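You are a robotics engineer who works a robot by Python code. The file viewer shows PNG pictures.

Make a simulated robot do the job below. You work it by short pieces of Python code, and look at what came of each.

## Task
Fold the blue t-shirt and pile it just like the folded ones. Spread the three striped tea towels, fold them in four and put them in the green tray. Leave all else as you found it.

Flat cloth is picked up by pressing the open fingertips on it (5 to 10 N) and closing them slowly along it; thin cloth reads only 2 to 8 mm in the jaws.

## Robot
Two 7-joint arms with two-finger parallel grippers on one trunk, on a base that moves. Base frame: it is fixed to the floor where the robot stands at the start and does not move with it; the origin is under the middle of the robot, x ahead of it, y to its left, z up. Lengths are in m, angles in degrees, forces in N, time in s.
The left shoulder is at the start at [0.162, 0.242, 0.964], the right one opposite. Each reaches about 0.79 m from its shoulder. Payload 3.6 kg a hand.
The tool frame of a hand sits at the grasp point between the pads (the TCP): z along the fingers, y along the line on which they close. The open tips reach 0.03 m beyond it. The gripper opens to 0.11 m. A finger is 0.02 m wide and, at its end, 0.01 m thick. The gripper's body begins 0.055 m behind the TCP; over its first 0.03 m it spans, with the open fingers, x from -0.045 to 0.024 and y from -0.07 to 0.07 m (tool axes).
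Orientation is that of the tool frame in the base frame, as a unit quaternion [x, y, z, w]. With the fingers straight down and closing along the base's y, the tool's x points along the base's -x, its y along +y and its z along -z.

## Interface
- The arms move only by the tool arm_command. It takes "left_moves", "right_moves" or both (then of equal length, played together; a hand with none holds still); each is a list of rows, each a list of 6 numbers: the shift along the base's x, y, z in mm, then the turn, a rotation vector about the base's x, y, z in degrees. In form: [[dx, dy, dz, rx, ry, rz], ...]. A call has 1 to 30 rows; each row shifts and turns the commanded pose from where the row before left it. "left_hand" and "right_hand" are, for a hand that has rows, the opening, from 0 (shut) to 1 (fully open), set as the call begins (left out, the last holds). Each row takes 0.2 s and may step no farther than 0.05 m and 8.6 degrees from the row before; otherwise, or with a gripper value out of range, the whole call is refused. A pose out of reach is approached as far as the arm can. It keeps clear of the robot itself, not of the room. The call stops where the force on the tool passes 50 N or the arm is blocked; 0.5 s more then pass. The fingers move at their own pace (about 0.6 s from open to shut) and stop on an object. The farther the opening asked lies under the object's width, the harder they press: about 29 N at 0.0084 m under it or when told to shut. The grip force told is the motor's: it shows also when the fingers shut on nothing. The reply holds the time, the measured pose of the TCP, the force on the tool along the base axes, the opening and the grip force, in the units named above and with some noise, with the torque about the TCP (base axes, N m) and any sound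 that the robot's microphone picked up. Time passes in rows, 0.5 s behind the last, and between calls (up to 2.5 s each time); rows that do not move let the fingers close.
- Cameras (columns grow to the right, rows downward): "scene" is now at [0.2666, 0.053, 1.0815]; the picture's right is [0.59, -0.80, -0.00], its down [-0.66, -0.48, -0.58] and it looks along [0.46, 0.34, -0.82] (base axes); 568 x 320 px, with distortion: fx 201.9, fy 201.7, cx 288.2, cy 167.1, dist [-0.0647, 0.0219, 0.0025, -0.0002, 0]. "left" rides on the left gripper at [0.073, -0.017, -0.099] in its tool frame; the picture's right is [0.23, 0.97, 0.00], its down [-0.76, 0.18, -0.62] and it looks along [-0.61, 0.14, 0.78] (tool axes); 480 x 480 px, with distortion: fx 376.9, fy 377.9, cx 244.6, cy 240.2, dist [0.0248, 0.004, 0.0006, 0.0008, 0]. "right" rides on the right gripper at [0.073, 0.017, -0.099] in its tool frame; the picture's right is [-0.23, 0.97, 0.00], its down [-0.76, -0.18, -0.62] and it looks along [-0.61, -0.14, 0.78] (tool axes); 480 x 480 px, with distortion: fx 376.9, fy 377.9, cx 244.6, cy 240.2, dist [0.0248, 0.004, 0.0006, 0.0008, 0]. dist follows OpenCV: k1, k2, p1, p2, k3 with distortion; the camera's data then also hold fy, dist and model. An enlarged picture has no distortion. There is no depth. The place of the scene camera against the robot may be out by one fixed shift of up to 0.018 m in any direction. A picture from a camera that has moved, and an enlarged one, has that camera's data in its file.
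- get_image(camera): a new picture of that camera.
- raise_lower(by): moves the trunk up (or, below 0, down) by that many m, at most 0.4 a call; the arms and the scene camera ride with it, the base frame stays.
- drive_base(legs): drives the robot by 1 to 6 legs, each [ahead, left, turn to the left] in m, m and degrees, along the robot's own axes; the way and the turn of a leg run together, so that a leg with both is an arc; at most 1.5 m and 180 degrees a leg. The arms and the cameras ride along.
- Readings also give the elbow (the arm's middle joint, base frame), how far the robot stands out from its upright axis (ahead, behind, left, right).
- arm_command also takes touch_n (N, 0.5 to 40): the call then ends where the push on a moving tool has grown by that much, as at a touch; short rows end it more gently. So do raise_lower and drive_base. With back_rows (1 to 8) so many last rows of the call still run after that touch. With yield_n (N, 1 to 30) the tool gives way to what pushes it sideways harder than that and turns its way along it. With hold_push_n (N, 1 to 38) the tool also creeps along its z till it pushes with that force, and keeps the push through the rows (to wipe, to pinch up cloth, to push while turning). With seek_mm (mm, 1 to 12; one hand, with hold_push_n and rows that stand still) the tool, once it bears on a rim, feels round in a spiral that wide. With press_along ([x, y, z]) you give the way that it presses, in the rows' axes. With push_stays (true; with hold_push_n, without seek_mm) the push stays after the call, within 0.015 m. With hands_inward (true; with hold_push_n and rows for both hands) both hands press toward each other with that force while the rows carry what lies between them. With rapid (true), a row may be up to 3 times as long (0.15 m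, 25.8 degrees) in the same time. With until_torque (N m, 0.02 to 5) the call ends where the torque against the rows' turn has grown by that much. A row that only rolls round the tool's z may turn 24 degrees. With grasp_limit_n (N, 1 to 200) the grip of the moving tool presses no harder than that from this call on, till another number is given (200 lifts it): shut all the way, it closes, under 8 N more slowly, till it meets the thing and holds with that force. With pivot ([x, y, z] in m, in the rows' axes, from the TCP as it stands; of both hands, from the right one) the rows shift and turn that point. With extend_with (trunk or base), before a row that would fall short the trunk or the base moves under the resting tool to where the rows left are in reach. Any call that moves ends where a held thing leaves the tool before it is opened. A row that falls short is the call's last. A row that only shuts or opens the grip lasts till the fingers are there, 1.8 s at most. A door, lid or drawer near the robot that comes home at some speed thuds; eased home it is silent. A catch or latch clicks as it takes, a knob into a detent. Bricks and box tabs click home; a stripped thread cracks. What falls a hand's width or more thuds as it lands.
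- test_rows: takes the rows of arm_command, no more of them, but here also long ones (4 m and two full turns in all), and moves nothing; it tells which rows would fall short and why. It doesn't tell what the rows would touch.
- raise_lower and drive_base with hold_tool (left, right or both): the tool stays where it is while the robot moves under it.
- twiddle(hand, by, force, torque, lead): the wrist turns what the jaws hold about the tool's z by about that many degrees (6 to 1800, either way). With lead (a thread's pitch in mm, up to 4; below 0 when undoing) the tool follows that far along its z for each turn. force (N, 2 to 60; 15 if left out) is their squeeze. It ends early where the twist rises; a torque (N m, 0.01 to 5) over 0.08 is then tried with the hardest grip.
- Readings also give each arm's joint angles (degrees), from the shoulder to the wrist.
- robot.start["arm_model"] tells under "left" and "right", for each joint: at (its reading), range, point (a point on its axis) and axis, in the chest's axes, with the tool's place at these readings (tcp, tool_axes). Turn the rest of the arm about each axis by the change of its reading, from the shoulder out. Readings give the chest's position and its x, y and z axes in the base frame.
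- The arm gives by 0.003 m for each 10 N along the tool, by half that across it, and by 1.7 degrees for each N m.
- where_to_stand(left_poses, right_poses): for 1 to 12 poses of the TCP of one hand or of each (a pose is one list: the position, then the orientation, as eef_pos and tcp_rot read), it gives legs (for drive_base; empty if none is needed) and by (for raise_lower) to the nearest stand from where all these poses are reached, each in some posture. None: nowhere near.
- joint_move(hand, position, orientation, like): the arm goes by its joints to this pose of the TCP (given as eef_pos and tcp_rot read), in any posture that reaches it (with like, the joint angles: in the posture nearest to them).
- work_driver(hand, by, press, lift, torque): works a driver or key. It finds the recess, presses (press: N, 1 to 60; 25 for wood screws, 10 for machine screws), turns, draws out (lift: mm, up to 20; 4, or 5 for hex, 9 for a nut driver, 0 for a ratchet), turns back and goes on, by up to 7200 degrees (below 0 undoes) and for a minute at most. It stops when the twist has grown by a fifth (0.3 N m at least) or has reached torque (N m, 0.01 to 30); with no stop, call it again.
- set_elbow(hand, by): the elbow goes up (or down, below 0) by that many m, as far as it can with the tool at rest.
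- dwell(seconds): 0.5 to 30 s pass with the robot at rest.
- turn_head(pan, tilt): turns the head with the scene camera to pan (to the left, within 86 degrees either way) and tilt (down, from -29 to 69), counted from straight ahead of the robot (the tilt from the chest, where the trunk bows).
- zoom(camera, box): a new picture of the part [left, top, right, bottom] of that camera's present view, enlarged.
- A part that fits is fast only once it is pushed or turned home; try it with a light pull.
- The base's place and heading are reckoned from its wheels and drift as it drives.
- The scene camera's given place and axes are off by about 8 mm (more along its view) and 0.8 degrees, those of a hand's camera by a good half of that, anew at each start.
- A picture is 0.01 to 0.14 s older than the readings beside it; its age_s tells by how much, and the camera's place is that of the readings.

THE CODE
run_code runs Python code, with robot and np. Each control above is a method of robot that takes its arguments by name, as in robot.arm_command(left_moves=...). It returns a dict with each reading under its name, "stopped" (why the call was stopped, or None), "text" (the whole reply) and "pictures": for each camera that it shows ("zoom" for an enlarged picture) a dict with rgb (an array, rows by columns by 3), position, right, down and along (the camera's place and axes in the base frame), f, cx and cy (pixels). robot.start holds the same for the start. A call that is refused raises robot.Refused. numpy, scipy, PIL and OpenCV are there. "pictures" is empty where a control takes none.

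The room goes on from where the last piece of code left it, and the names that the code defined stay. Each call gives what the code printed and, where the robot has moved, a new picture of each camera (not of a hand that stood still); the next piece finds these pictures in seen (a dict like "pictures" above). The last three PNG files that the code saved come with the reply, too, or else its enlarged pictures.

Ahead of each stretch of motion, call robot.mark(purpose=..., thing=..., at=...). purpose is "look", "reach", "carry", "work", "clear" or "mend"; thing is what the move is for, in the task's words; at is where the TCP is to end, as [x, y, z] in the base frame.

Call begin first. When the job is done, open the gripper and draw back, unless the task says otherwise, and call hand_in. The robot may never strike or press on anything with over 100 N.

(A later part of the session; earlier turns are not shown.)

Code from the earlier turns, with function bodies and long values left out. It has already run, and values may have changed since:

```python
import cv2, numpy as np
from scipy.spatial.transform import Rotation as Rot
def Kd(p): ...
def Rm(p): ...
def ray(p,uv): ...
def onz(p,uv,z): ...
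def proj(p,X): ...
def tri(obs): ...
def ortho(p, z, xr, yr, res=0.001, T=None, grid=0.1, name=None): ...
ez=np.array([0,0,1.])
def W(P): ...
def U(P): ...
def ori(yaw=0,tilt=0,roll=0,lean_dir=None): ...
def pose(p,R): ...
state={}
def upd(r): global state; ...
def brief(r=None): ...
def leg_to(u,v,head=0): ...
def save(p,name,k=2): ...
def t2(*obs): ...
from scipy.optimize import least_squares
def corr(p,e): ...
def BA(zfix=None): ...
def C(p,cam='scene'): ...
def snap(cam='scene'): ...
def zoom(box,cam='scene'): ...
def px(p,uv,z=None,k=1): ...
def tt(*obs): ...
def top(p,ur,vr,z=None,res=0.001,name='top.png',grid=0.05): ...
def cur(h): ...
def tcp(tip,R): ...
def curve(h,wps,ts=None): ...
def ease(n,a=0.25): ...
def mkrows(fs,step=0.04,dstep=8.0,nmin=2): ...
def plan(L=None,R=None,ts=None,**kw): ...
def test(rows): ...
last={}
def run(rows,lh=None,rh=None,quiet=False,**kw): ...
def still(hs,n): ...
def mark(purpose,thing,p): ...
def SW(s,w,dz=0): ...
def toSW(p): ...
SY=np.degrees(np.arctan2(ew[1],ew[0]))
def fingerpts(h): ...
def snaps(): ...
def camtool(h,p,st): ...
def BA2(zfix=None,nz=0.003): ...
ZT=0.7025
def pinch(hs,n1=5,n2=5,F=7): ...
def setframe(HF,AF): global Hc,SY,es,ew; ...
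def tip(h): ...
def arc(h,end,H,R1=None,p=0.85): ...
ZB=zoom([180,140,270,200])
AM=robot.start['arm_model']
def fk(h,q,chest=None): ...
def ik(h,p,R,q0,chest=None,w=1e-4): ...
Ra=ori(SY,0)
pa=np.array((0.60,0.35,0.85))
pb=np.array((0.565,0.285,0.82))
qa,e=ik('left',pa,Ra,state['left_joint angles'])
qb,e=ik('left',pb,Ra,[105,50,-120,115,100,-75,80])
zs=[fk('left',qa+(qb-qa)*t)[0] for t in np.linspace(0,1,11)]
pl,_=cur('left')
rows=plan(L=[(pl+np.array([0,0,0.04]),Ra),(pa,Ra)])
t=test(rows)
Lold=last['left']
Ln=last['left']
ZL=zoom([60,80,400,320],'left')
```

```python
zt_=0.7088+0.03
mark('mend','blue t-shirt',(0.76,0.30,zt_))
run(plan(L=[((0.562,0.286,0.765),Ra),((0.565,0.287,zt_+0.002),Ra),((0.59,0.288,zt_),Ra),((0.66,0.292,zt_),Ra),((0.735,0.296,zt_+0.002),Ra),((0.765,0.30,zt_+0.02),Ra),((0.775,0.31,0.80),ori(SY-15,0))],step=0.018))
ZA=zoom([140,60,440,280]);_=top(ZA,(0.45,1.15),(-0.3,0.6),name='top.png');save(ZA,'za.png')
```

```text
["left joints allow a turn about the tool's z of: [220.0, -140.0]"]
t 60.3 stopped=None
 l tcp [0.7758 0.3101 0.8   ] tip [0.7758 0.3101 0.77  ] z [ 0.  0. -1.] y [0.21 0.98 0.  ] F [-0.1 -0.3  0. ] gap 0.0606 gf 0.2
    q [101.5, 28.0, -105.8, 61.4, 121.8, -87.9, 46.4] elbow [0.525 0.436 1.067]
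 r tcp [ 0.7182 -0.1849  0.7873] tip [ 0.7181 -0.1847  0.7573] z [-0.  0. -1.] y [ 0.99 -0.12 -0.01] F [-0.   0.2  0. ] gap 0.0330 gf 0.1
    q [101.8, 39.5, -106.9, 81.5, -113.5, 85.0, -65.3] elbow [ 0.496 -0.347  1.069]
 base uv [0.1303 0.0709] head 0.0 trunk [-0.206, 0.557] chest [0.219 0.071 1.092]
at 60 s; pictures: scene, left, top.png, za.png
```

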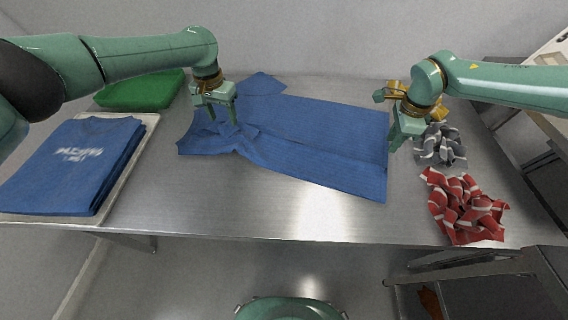

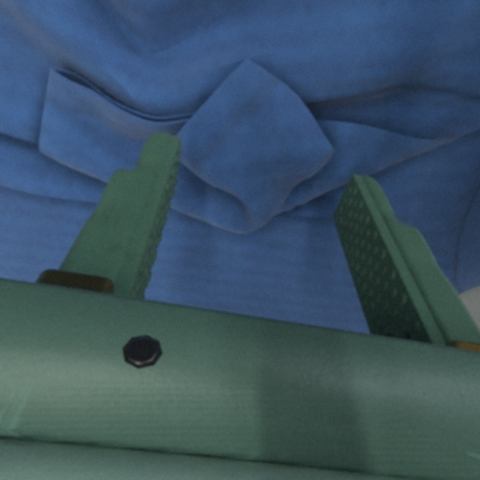

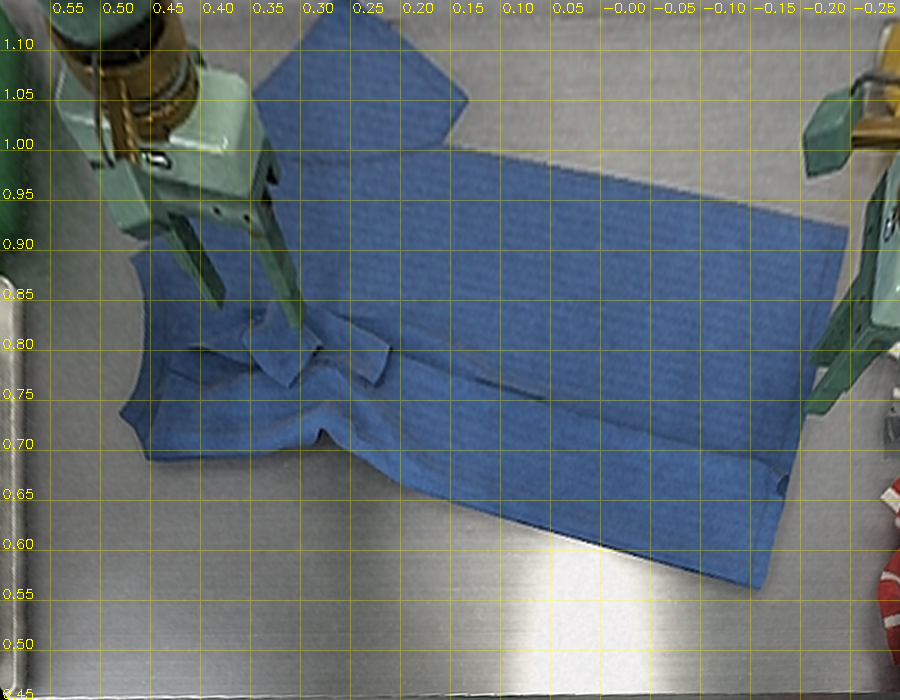

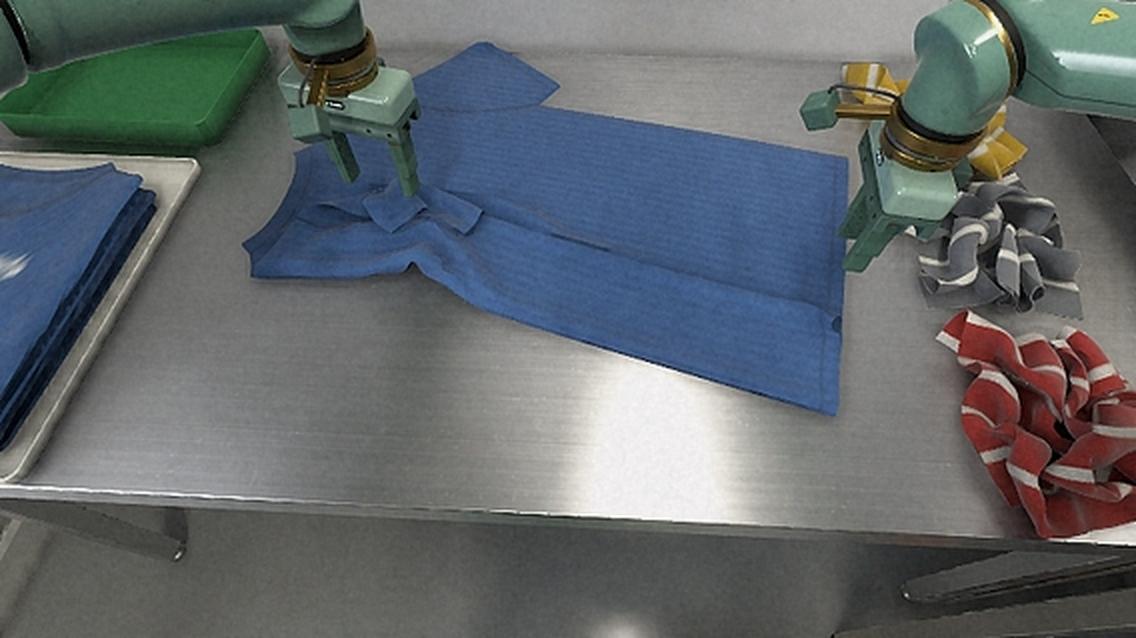

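```python
snaps();Ln=last['left']
ZB=zoom([170,105,270,175]);save(ZB,'zb.png')
ZL=zoom([20,20,400,300],'left');save(ZL,'zl.png')
```

```text
at 60 s; pictures: zb.png, zl.png
```

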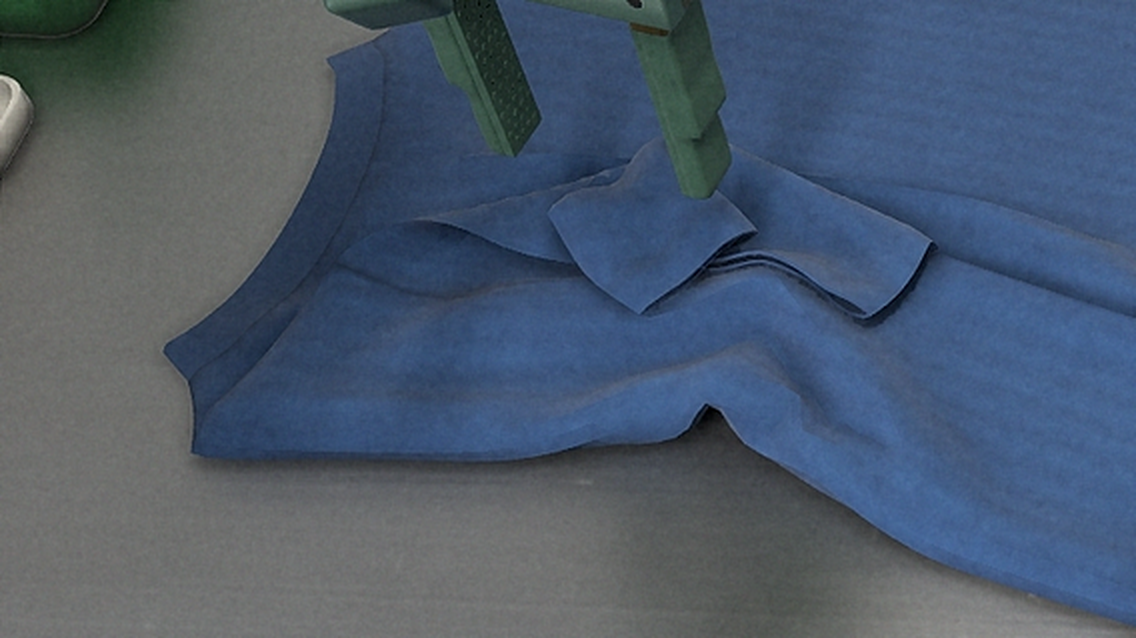

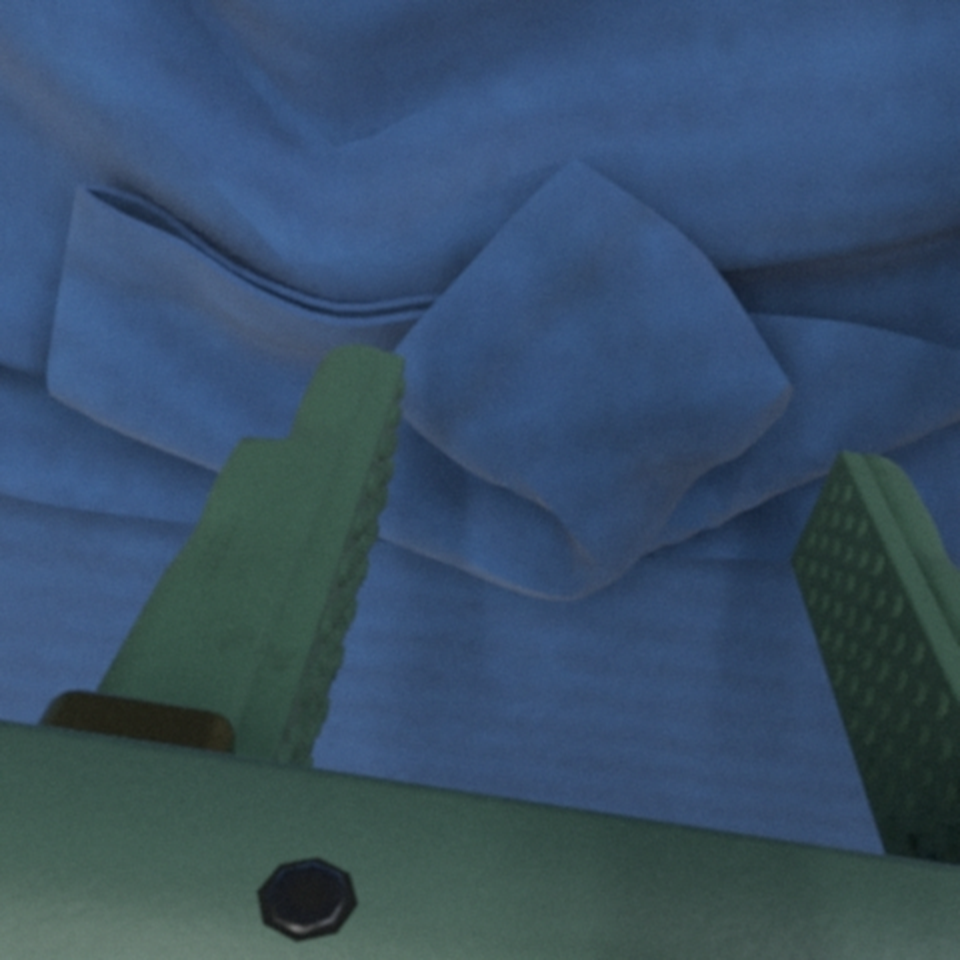

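```python
for n,a,b in (('tip',(573,160),(640,313)),('wl',(792,388),(549,210)),('wr',(392,385),(756,231)),('under',(79,187),(865,317)),('armpit',(48,388),(931,241)),('neckL',(690,485),(620,177)),('band top',(335,315),(762,254)),('apex',(600,580),(668,137))):
    print(n,tt((ZL,a,2),(ZB,b,2)))
print(px(ZB,[(193,455),(165,349),(328,58),(708,408),(930,555)],ZT+0.004,2))
print(px(ZA,[(837,414),(848,158),(543,105),(560,90)],ZT+0.002,2))
```

```text
tip (array([0.7466, 0.3038, 0.7201]), array([0.0005, 0.0005]))
wl (array([0.7803, 0.3416, 0.7344]), array([0.0014, 0.0014]))
wr (array([0.7867, 0.27  , 0.7208]), array([0.0009, 0.0009]))
under (array([0.7504, 0.2229, 0.7207]), array([0.0012, 0.0012]))
armpit (array([0.7874, 0.2052, 0.7199]), array([0.0002, 0.0002]))
neckL (array([0.8083, 0.3267, 0.722 ]), array([0.0028, 0.0028]))
band top (array([0.7703, 0.263 , 0.7273]), array([0.0003, 0.0003]))
apex (array([0.8291, 0.3108, 0.7244]), array([0.0009, 0.0009]))
[[0.6863 0.4492 0.7065]
 [0.7321 0.4763 0.7065]
 [0.8856 0.4666 0.7065]
 [0.7166 0.276  0.7065]
 [0.6597 0.1898 0.7065]]
[[ 0.562  -0.161   0.7045]
 [ 0.9186 -0.2476  0.7045]
 [ 1.0035  0.1522  0.7045]
 [ 1.0383  0.1306  0.7045]]
at 60 s; pictures: none, as the robot has not moved
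```

```python
Rc=ori(-90,0)
rows=plan(L=[((0.80,0.312,0.79),ori(-70,0)),((0.817,0.312,0.765),Rc),((0.818,0.312,0.743),Rc)],step=0.03);test(rows)
```

```text
13 rows: every row is in reach
at 60 s; pictures: scene
```

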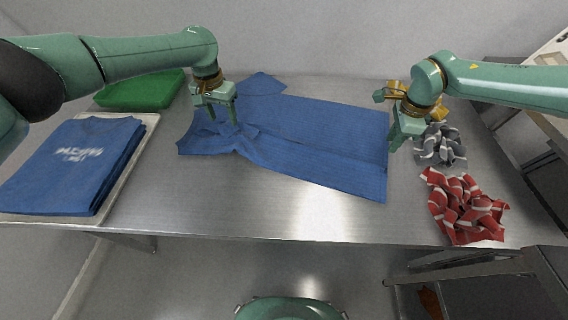

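```python
mark('mend','blue t-shirt',(0.818,0.312,0.743))
run(rows,lh=0.05/0.11,quiet=True)
run(still(['left'],4),lh=0,grasp_limit_n=25)
if state['left_finger_gap']>0.001:
    run(plan(L=[((0.805,0.315,0.775),Rc),((0.765,0.322,0.815),Rc)],step=0.025))
ZA=zoom([140,60,440,280]);save(ZA,'za.png')
```

```text
["left joints allow a turn about the tool's z of: [120.0, -220.0]"]
["left joints allow a turn about the tool's z of: [120.0, -220.0]"]
t 65.5 stopped=None
 l tcp [0.818  0.3114 0.7428] tip [0.818  0.3114 0.7128] z [ 0.  0. -1.] y [ 1. -0.  0.] F [-0.3 -0.2  0.5] gap 0.0044 gf 29.6
    q [89.3, 10.8, -90.7, 23.0, 113.6, -89.5, -51.0] elbow [0.539 0.344 1.008]
 r tcp [ 0.7182 -0.185   0.7873] tip [ 0.7181 -0.1848  0.7573] z [-0.  0. -1.] y [ 0.99 -0.12 -0.01] F [-0.2  0.2 -0.2] gap 0.0330 gf 0.1
    q [101.7, 39.5, -106.9, 81.5, -113.5, 85.0, -65.3] elbow [ 0.496 -0.347  1.069]
 base uv [0.1303 0.0709] head 0.0 trunk [-0.206, 0.557] chest [0.219 0.071 1.092]
["left joints allow a turn about the tool's z of: [150.0, -220.0]"]
t 67.0 stopped=None
 l tcp [0.7649 0.3223 0.8149] tip [0.765  0.3223 0.7849] z [ 0. -0. -1.] y [ 1. -0.  0.] F [ 0.4 -0.3 -0.3] gap 0.0044 gf 28.1
    q [98.8, 32.9, -96.6, 67.2, 118.0, -95.0, -26.8] elbow [0.513 0.459 1.058]
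 r tcp [ 0.7182 -0.185   0.7872] tip [ 0.7181 -0.1848  0.7572] z [-0.  0. -1.] y [ 0.99 -0.12 -0.01] F [-0.1  0.1 -0.2] gap 0.0330 gf 0.0
    q [101.9, 39.6, -106.9, 81.6, -113.5, 85.0, -65.3] elbow [ 0.496 -0.347  1.068]
 base uv [0.1303 0.0709] head 0.0 trunk [-0.206, 0.557] chest [0.219 0.071 1.092]
at 67 s; pictures: scene, left, za.png
```

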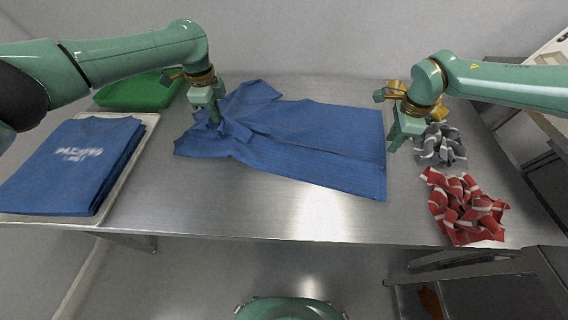

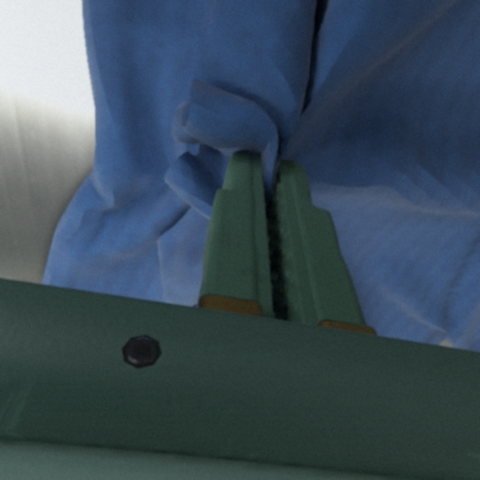

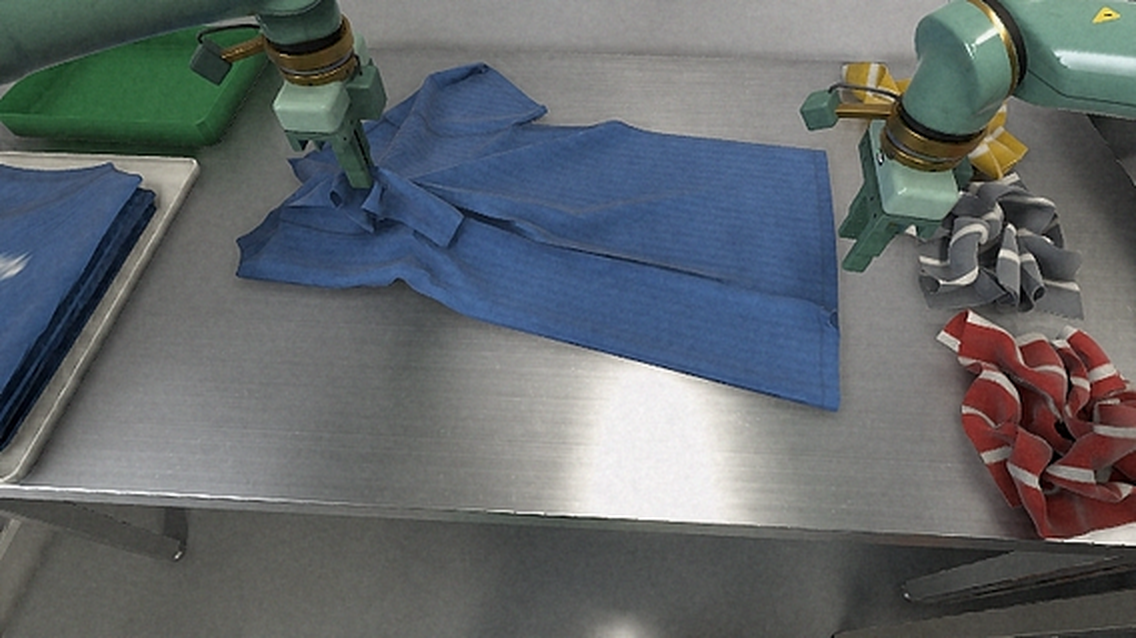

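```python
snaps()
ZB=zoom([170,90,280,170]);save(ZB,'zb.png')
ZL=zoom([60,20,400,320],'left');save(ZL,'zl.png')
```

```text
at 67 s; pictures: zb.png, zl.png
```

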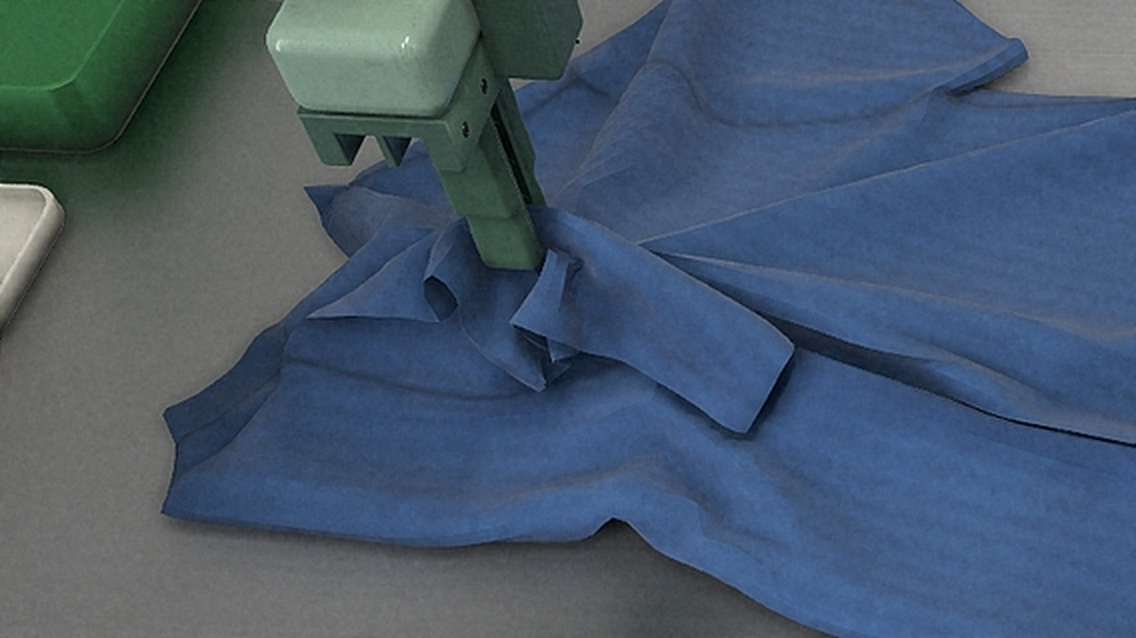

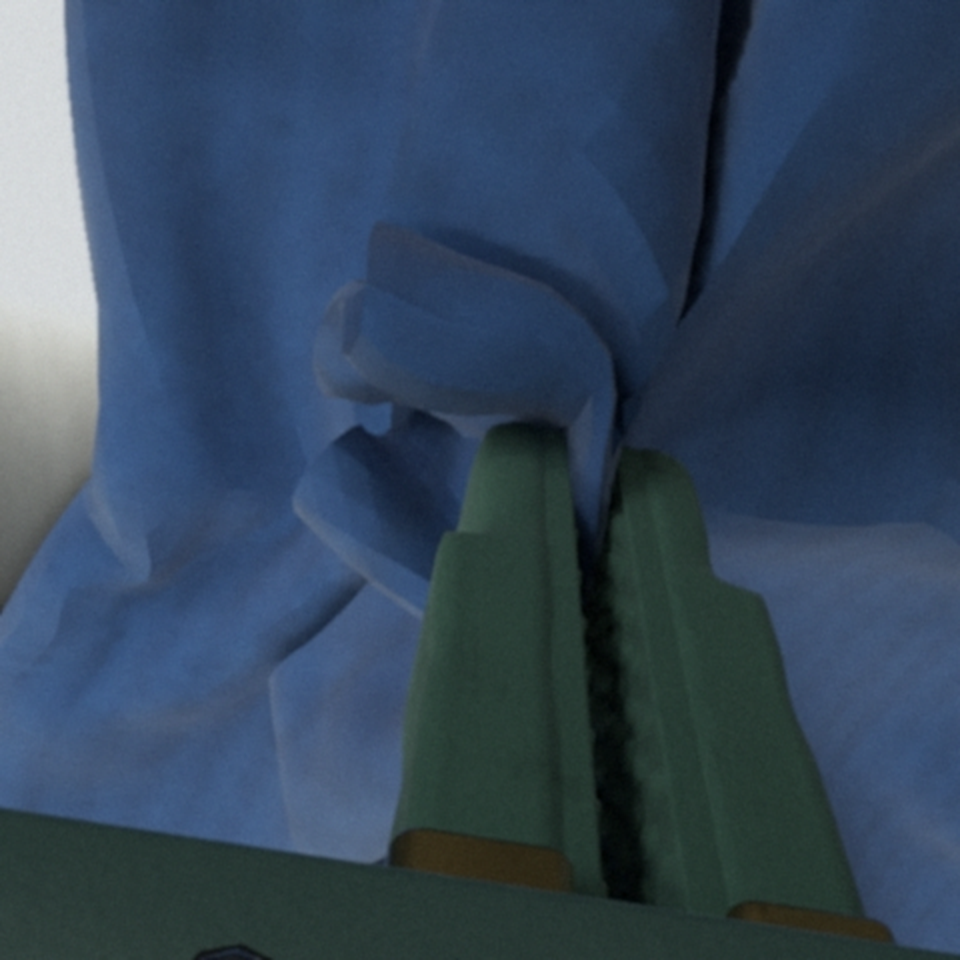

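```python
_=top(ZA,(0.45,1.15),(-0.3,0.6),name='top.png')
Rp=ori(-50,0)
pin=np.array([0.765,-0.06,ZT])
rows=plan(R=[((0.75,-0.10,0.78),ori(-65,0)),(pin+0.05*ez,Rp),(pin+0.036*ez,Rp)],step=0.03);test(rows)
```

```text
8 rows: every row is in reach
at 67 s; pictures: scene, top.png
```

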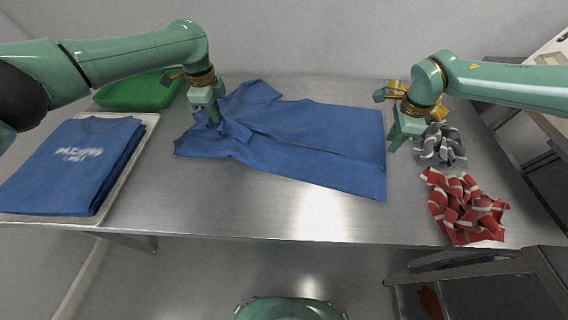

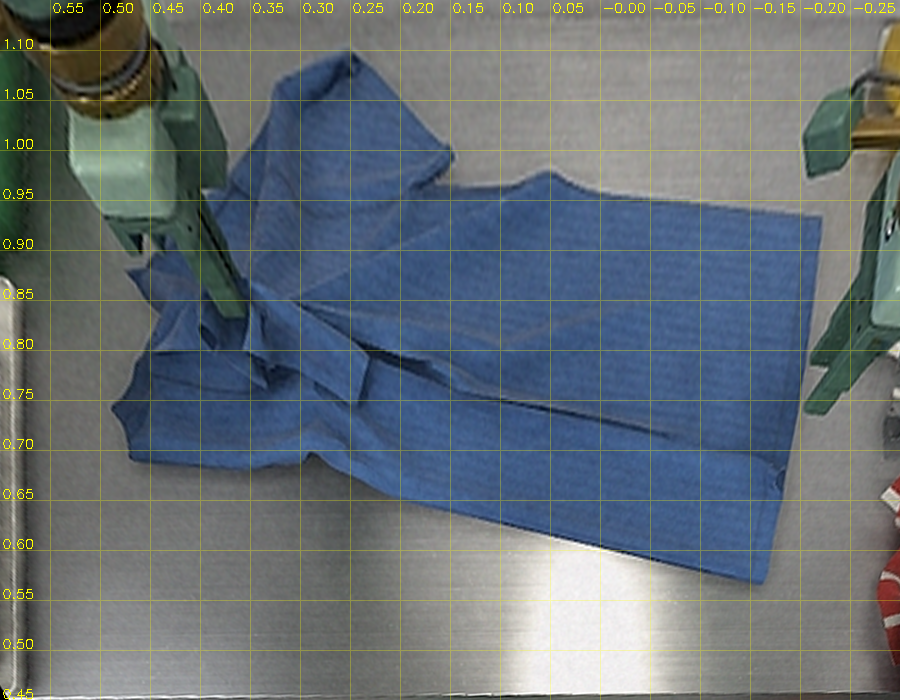

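```python
mark('mend','blue t-shirt',pin+0.03*ez)
run(rows,quiet=True)
run(still(['right'],7),hold_push_n=10,push_stays=True)
run(still(['left'],3),lh=0,grasp_limit_n=2)
pl,_=cur('left')
run(plan(L=[(pl+np.array([-0.008,0.03,0.012]),Rc)],step=0.006),touch_n=8)
ZA=zoom([140,60,440,280]);save(ZA,'za.png')
```

```text
["right joints allow a turn about the tool's z of: [300.0, -60.0]"]
["right joints allow a turn about the tool's z of: [300.0, -60.0]"]
t 70.8 stopped=None
 l tcp [0.7644 0.322  0.8152] tip [0.7644 0.322  0.7852] z [ 0. -0. -1.] y [ 1. -0.  0.] F [-0.2 -0.2 -0.2] gap 0.0044 gf 29.4
    q [98.8, 32.9, -96.6, 67.2, 117.9, -94.9, -26.8] elbow [0.514 0.458 1.058]
 r tcp [ 0.7649 -0.0596  0.7326] tip [ 0.7652 -0.0596  0.7026] z [ 0.01 -0.   -1.  ] y [0.77 0.64 0.01] F [-0.5 -1.4  8.7] gap 0.0330 gf 0.2
    q [95.0, 13.3, -108.6, 54.2, -108.5, 79.9, -110.8] elbow [ 0.543 -0.215  1.029]
 base uv [0.1303 0.0709] head 0.0 trunk [-0.206, 0.557] chest [0.219 0.072 1.092]
["left joints allow a turn about the tool's z of: [150.0, -220.0]"]
t 71.9 stopped=None
 l tcp [0.7645 0.3221 0.815 ] tip [0.7646 0.3221 0.785 ] z [ 0.  0. -1.] y [ 1. -0.  0.] F [ 0.3 -0.2 -0.2] gap 0.0057 gf 3.3
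    q [98.8, 32.9, -96.6, 67.1, 117.9, -94.9, -26.9] elbow [0.514 0.458 1.058]
 r tcp [ 0.7649 -0.0596  0.7325] tip [ 0.7652 -0.0597  0.7025] z [ 0.01 -0.   -1.  ] y [0.77 0.64 0.01] F [-0.8 -1.5 10.5] gap 0.0330 gf 0.2
    q [95.0, 13.3, -108.6, 54.2, -108.5, 79.9, -110.7] elbow [ 0.543 -0.215  1.028]
 base uv [0.1303 0.0709] head 0.0 trunk [-0.206, 0.557] chest [0.219 0.072 1.092]
["left joints allow a turn about the tool's z of: [150.0, -220.0]"]
t 73.8 stopped=None
 l tcp [0.7571 0.3515 0.8274] tip [0.7571 0.3515 0.7974] z [-0. -0. -1.] y [ 1. -0. -0.] F [-0.  -0.5 -0.2] gap 0.0055 gf 2.9
    q [99.8, 37.3, -95.9, 69.7, 119.3, -97.0, -28.1] elbow [0.502 0.48  1.064]
 r tcp [ 0.765  -0.0592  0.7326] tip [ 0.7653 -0.0593  0.7026] z [ 0.01 -0.   -1.  ] y [0.77 0.64 0.01] F [-0.3 -0.8  9.8] gap 0.0330 gf 0.1
    q [94.9, 13.3, -108.6, 54.2, -108.5, 79.9, -110.7] elbow [ 0.543 -0.215  1.028]
 base uv [0.1303 0.0709] head 0.0 trunk [-0.206, 0.557] chest [0.219 0.072 1.092]
at 74 s; pictures: scene, right, left, za.png
```

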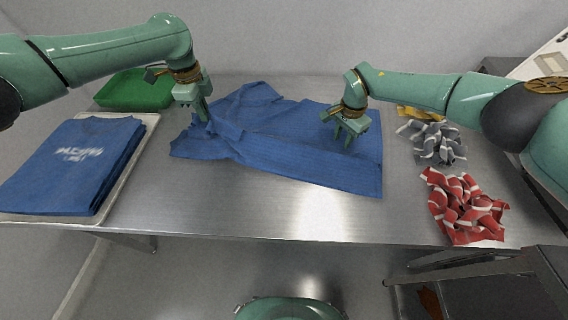

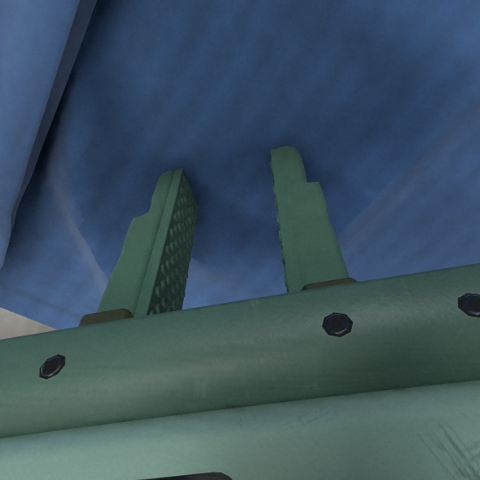

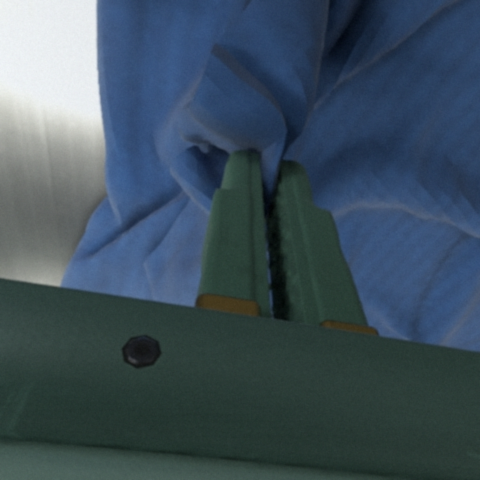

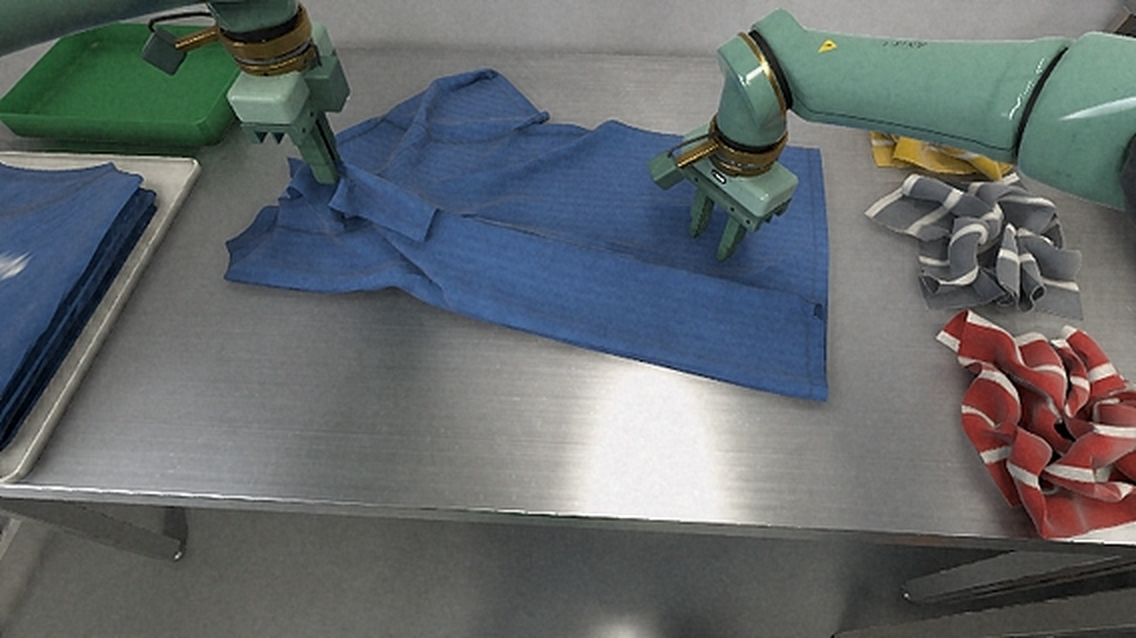

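```python
run(still(['left'],1),lh=0,grasp_limit_n=25,quiet=True);print(state['left_finger_gap'],state['left_finger_force'])
snaps()
ZB=zoom([160,85,280,170]);save(ZB,'zb.png')
ZL=zoom([60,20,480,340],'left');save(ZL,'zl.png')
```

```text
["left joints allow a turn about the tool's z of: [150.0, -220.0]"]
0.0039 29.2
at 75 s; pictures: scene, zb.png, zl.png
```

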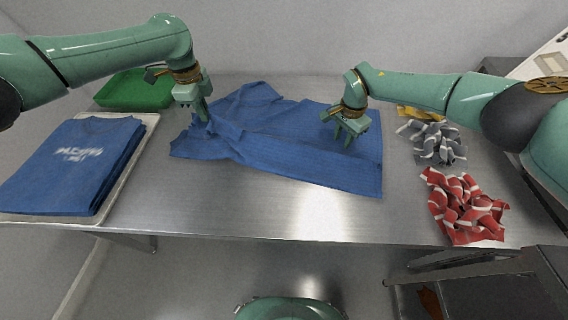

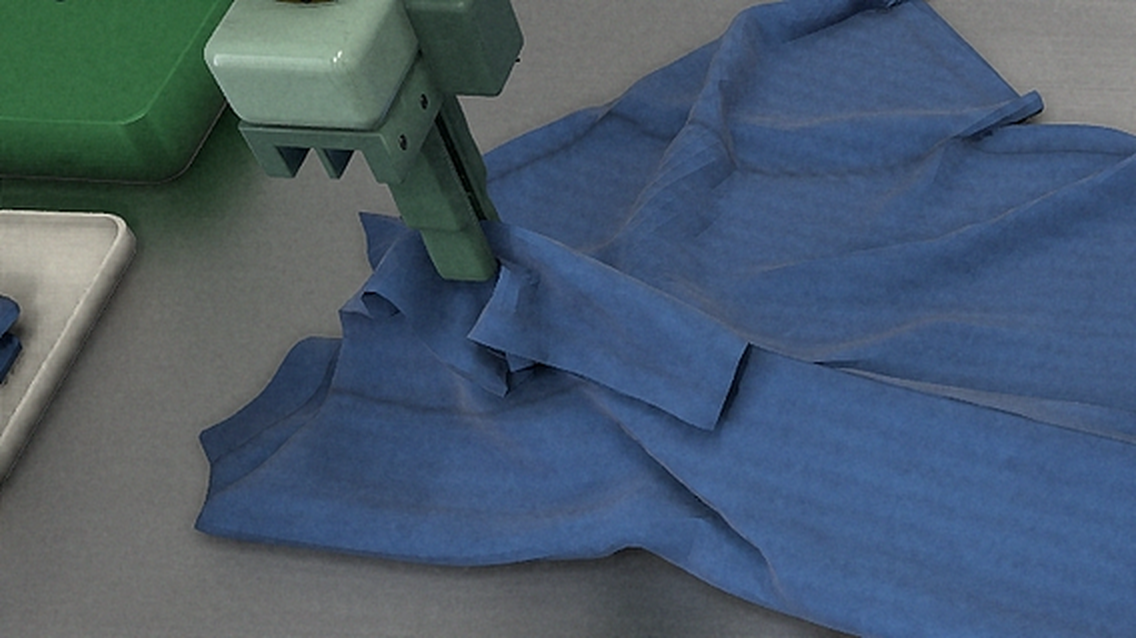

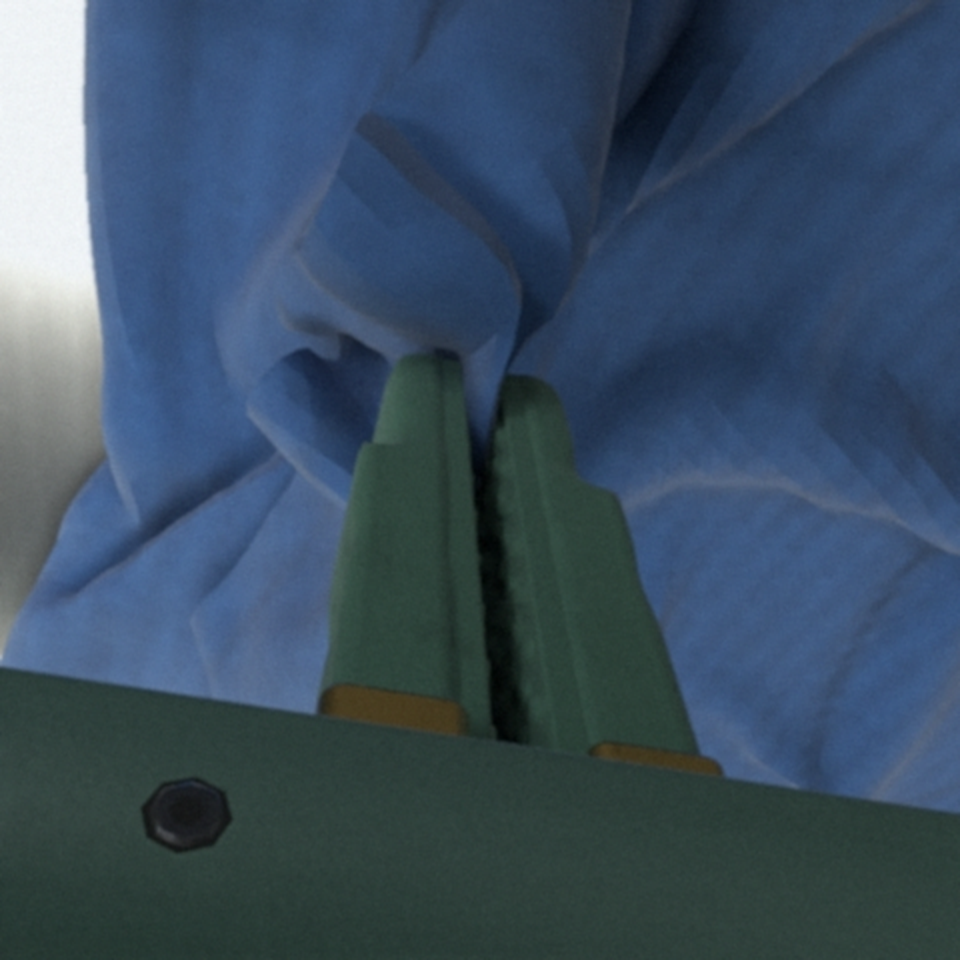

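```python
rows=plan(L=[((0.68,0.35,0.865),Rc),((0.58,0.345,0.855),Rc),((0.505,0.34,0.825),Rc)],step=0.03);t=test(rows)
if 'short' not in t:
    mark('mend','blue t-shirt',(0.505,0.34,0.825))
    run(rows)
    snaps();ZA=zoom([120,80,420,280]);save(ZA,'za.png')
```

```text
12 rows: every row is in reach
["left joints allow a turn about the tool's z of: [180.0, -160.0]"]
t 77.7 stopped=None
 l tcp [0.5049 0.3402 0.8254] tip [0.5048 0.3402 0.7954] z [-0.  0. -1.] y [ 1. -0. -0.] F [ 0.2 -0.5 -0.1] gap 0.0039 gf 28.7
    q [101.2, 68.3, -104.0, 136.1, 105.9, -95.1, 7.7] elbow [0.378 0.592 1.075]
 r tcp [ 0.765  -0.0592  0.7325] tip [ 0.7654 -0.0593  0.7025] z [ 0.02 -0.   -1.  ] y [0.77 0.64 0.01] F [-0.1 -0.7 10.2] gap 0.0330 gf 0.1
    q [94.6, 13.0, -108.6, 53.6, -108.4, 79.8, -111.0] elbow [ 0.542 -0.213  1.029]
 base uv [0.1303 0.0709] head 0.0 trunk [-0.206, 0.557] chest [0.218 0.072 1.094]
at 78 s; pictures: scene, left, za.png
```

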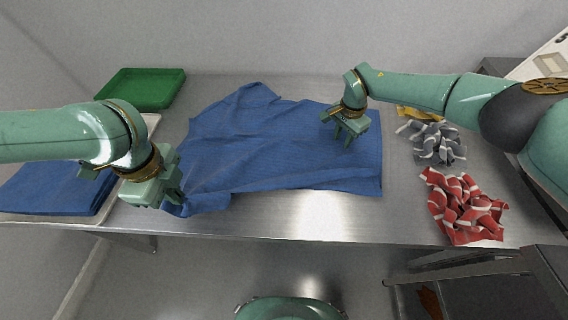

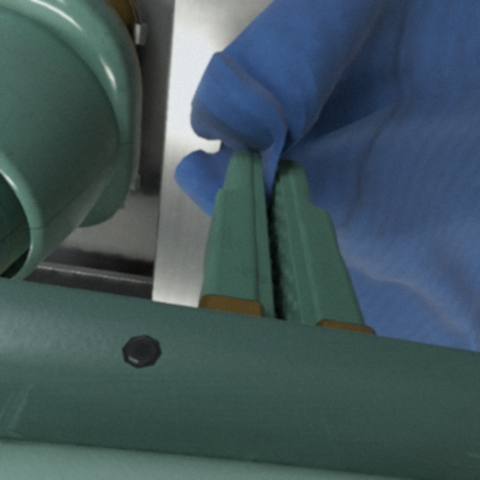

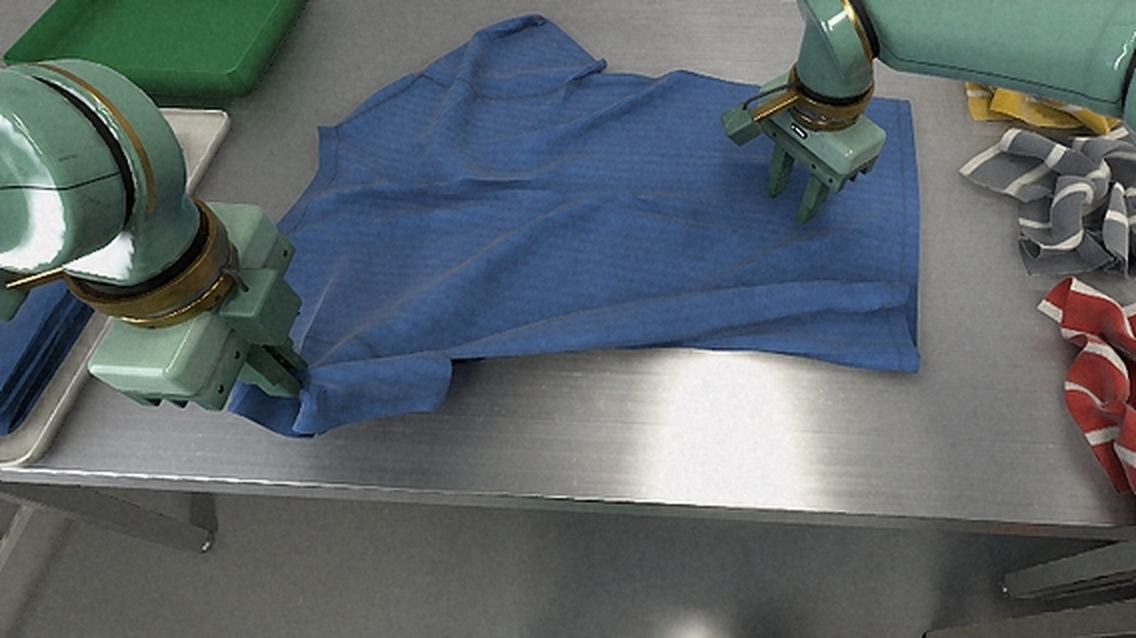

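```python
mark('mend','blue t-shirt',(0.55,0.34,0.748))
run(plan(L=[((0.507,0.34,0.792),Rc),((0.53,0.34,0.762),Rc),((0.553,0.34,0.748),Rc)],step=0.015),quiet=True)
Lh=snap('left');save(Lh,'lh.png',1)
run(still(['left'],2),lh=0.04/0.11,quiet=True)
run(plan(L=[((0.553,0.34,0.775),Rc),((0.515,0.338,0.785),Rc)],step=0.025))
snaps();ZA=zoom([120,80,420,280]);save(ZA,'za.png')
```

```text
["left joints allow a turn about the tool's z of: [170.0, -170.0]"]
["left joints allow a turn about the tool's z of: [170.0, -170.0]"]
["left joints allow a turn about the tool's z of: [170.0, -160.0]"]
t 81.8 stopped=None
 l tcp [0.5151 0.3382 0.7847] tip [0.5152 0.338  0.7547] z [ 0.   -0.01 -1.  ] y [ 1. -0.  0.] F [ 0.2 -0.2  0. ] gap 0.0400 gf 0.1
    q [95.6, 65.6, -105.7, 131.3, 97.5, -88.9, 4.6] elbow [0.389 0.586 1.058]
 r tcp [ 0.765  -0.0592  0.7325] tip [ 0.7654 -0.0592  0.7025] z [ 0.01 -0.   -1.  ] y [0.77 0.64 0.01] F [-0.1 -0.9 10.3] gap 0.0330 gf 0.1
    q [94.6, 13.1, -108.6, 53.7, -108.5, 79.8, -111.0] elbow [ 0.542 -0.214  1.029]
 base uv [0.1303 0.0709] head 0.0 trunk [-0.206, 0.557] chest [0.218 0.072 1.094]
at 82 s; pictures: scene, left, lh.png, za.png
```

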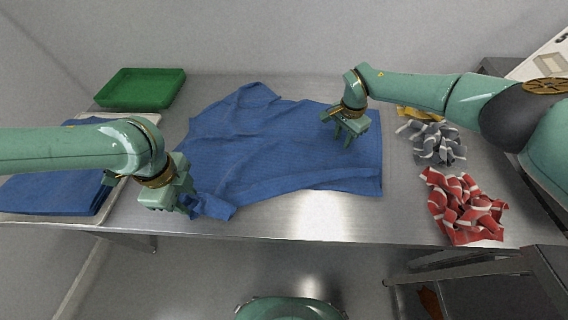

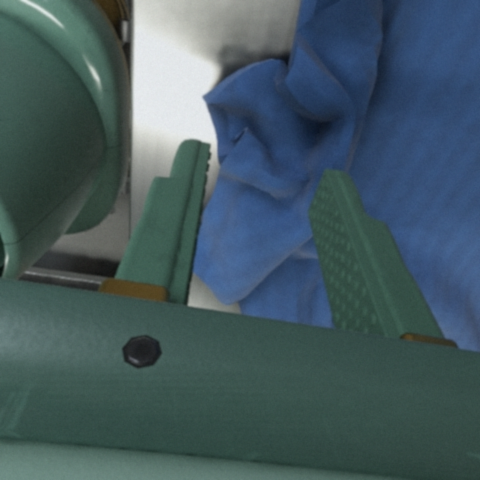

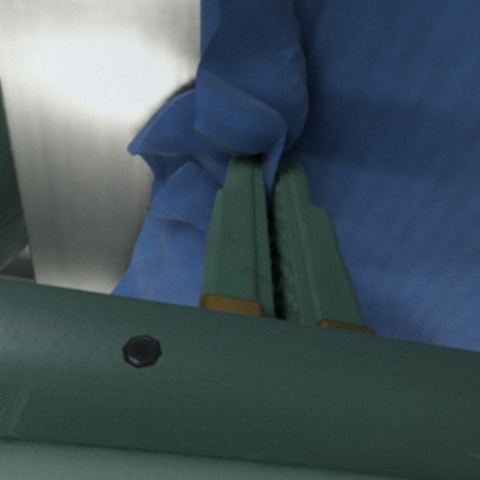

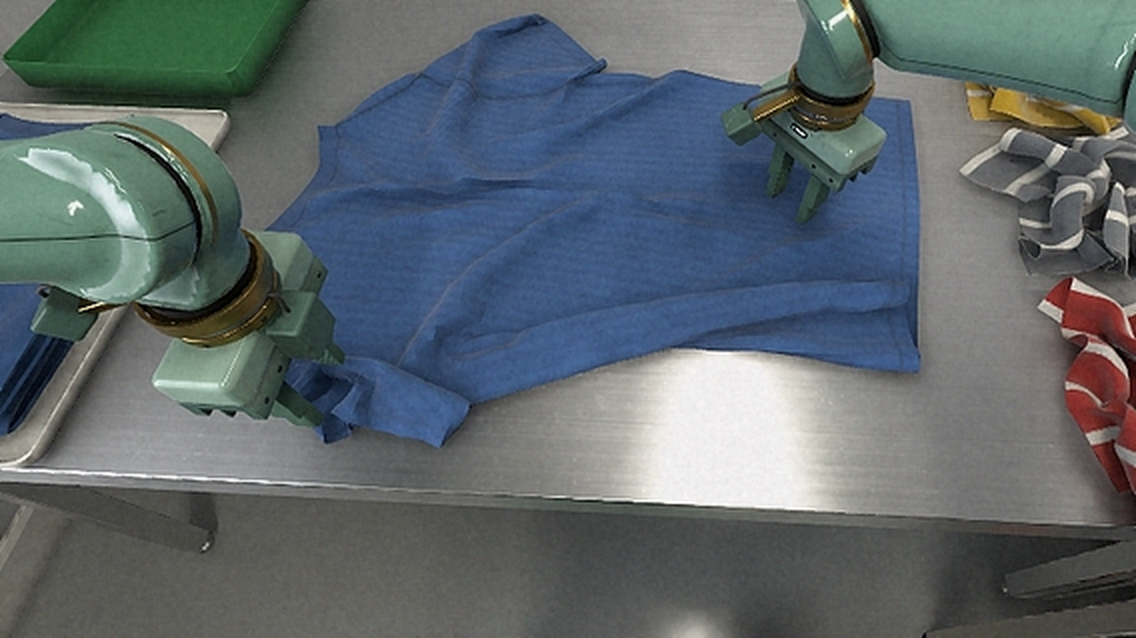

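```python
ZB=zoom([170,175,260,235]);save(ZB,'zb.png')
ZL=zoom([130,20,400,320],'left');save(ZL,'zl.png')
ZH=zoom([300,150,400,210]);save(ZH,'zh.png')
```

```text
at 82 s; pictures: zb.png, zl.png, zh.png
```

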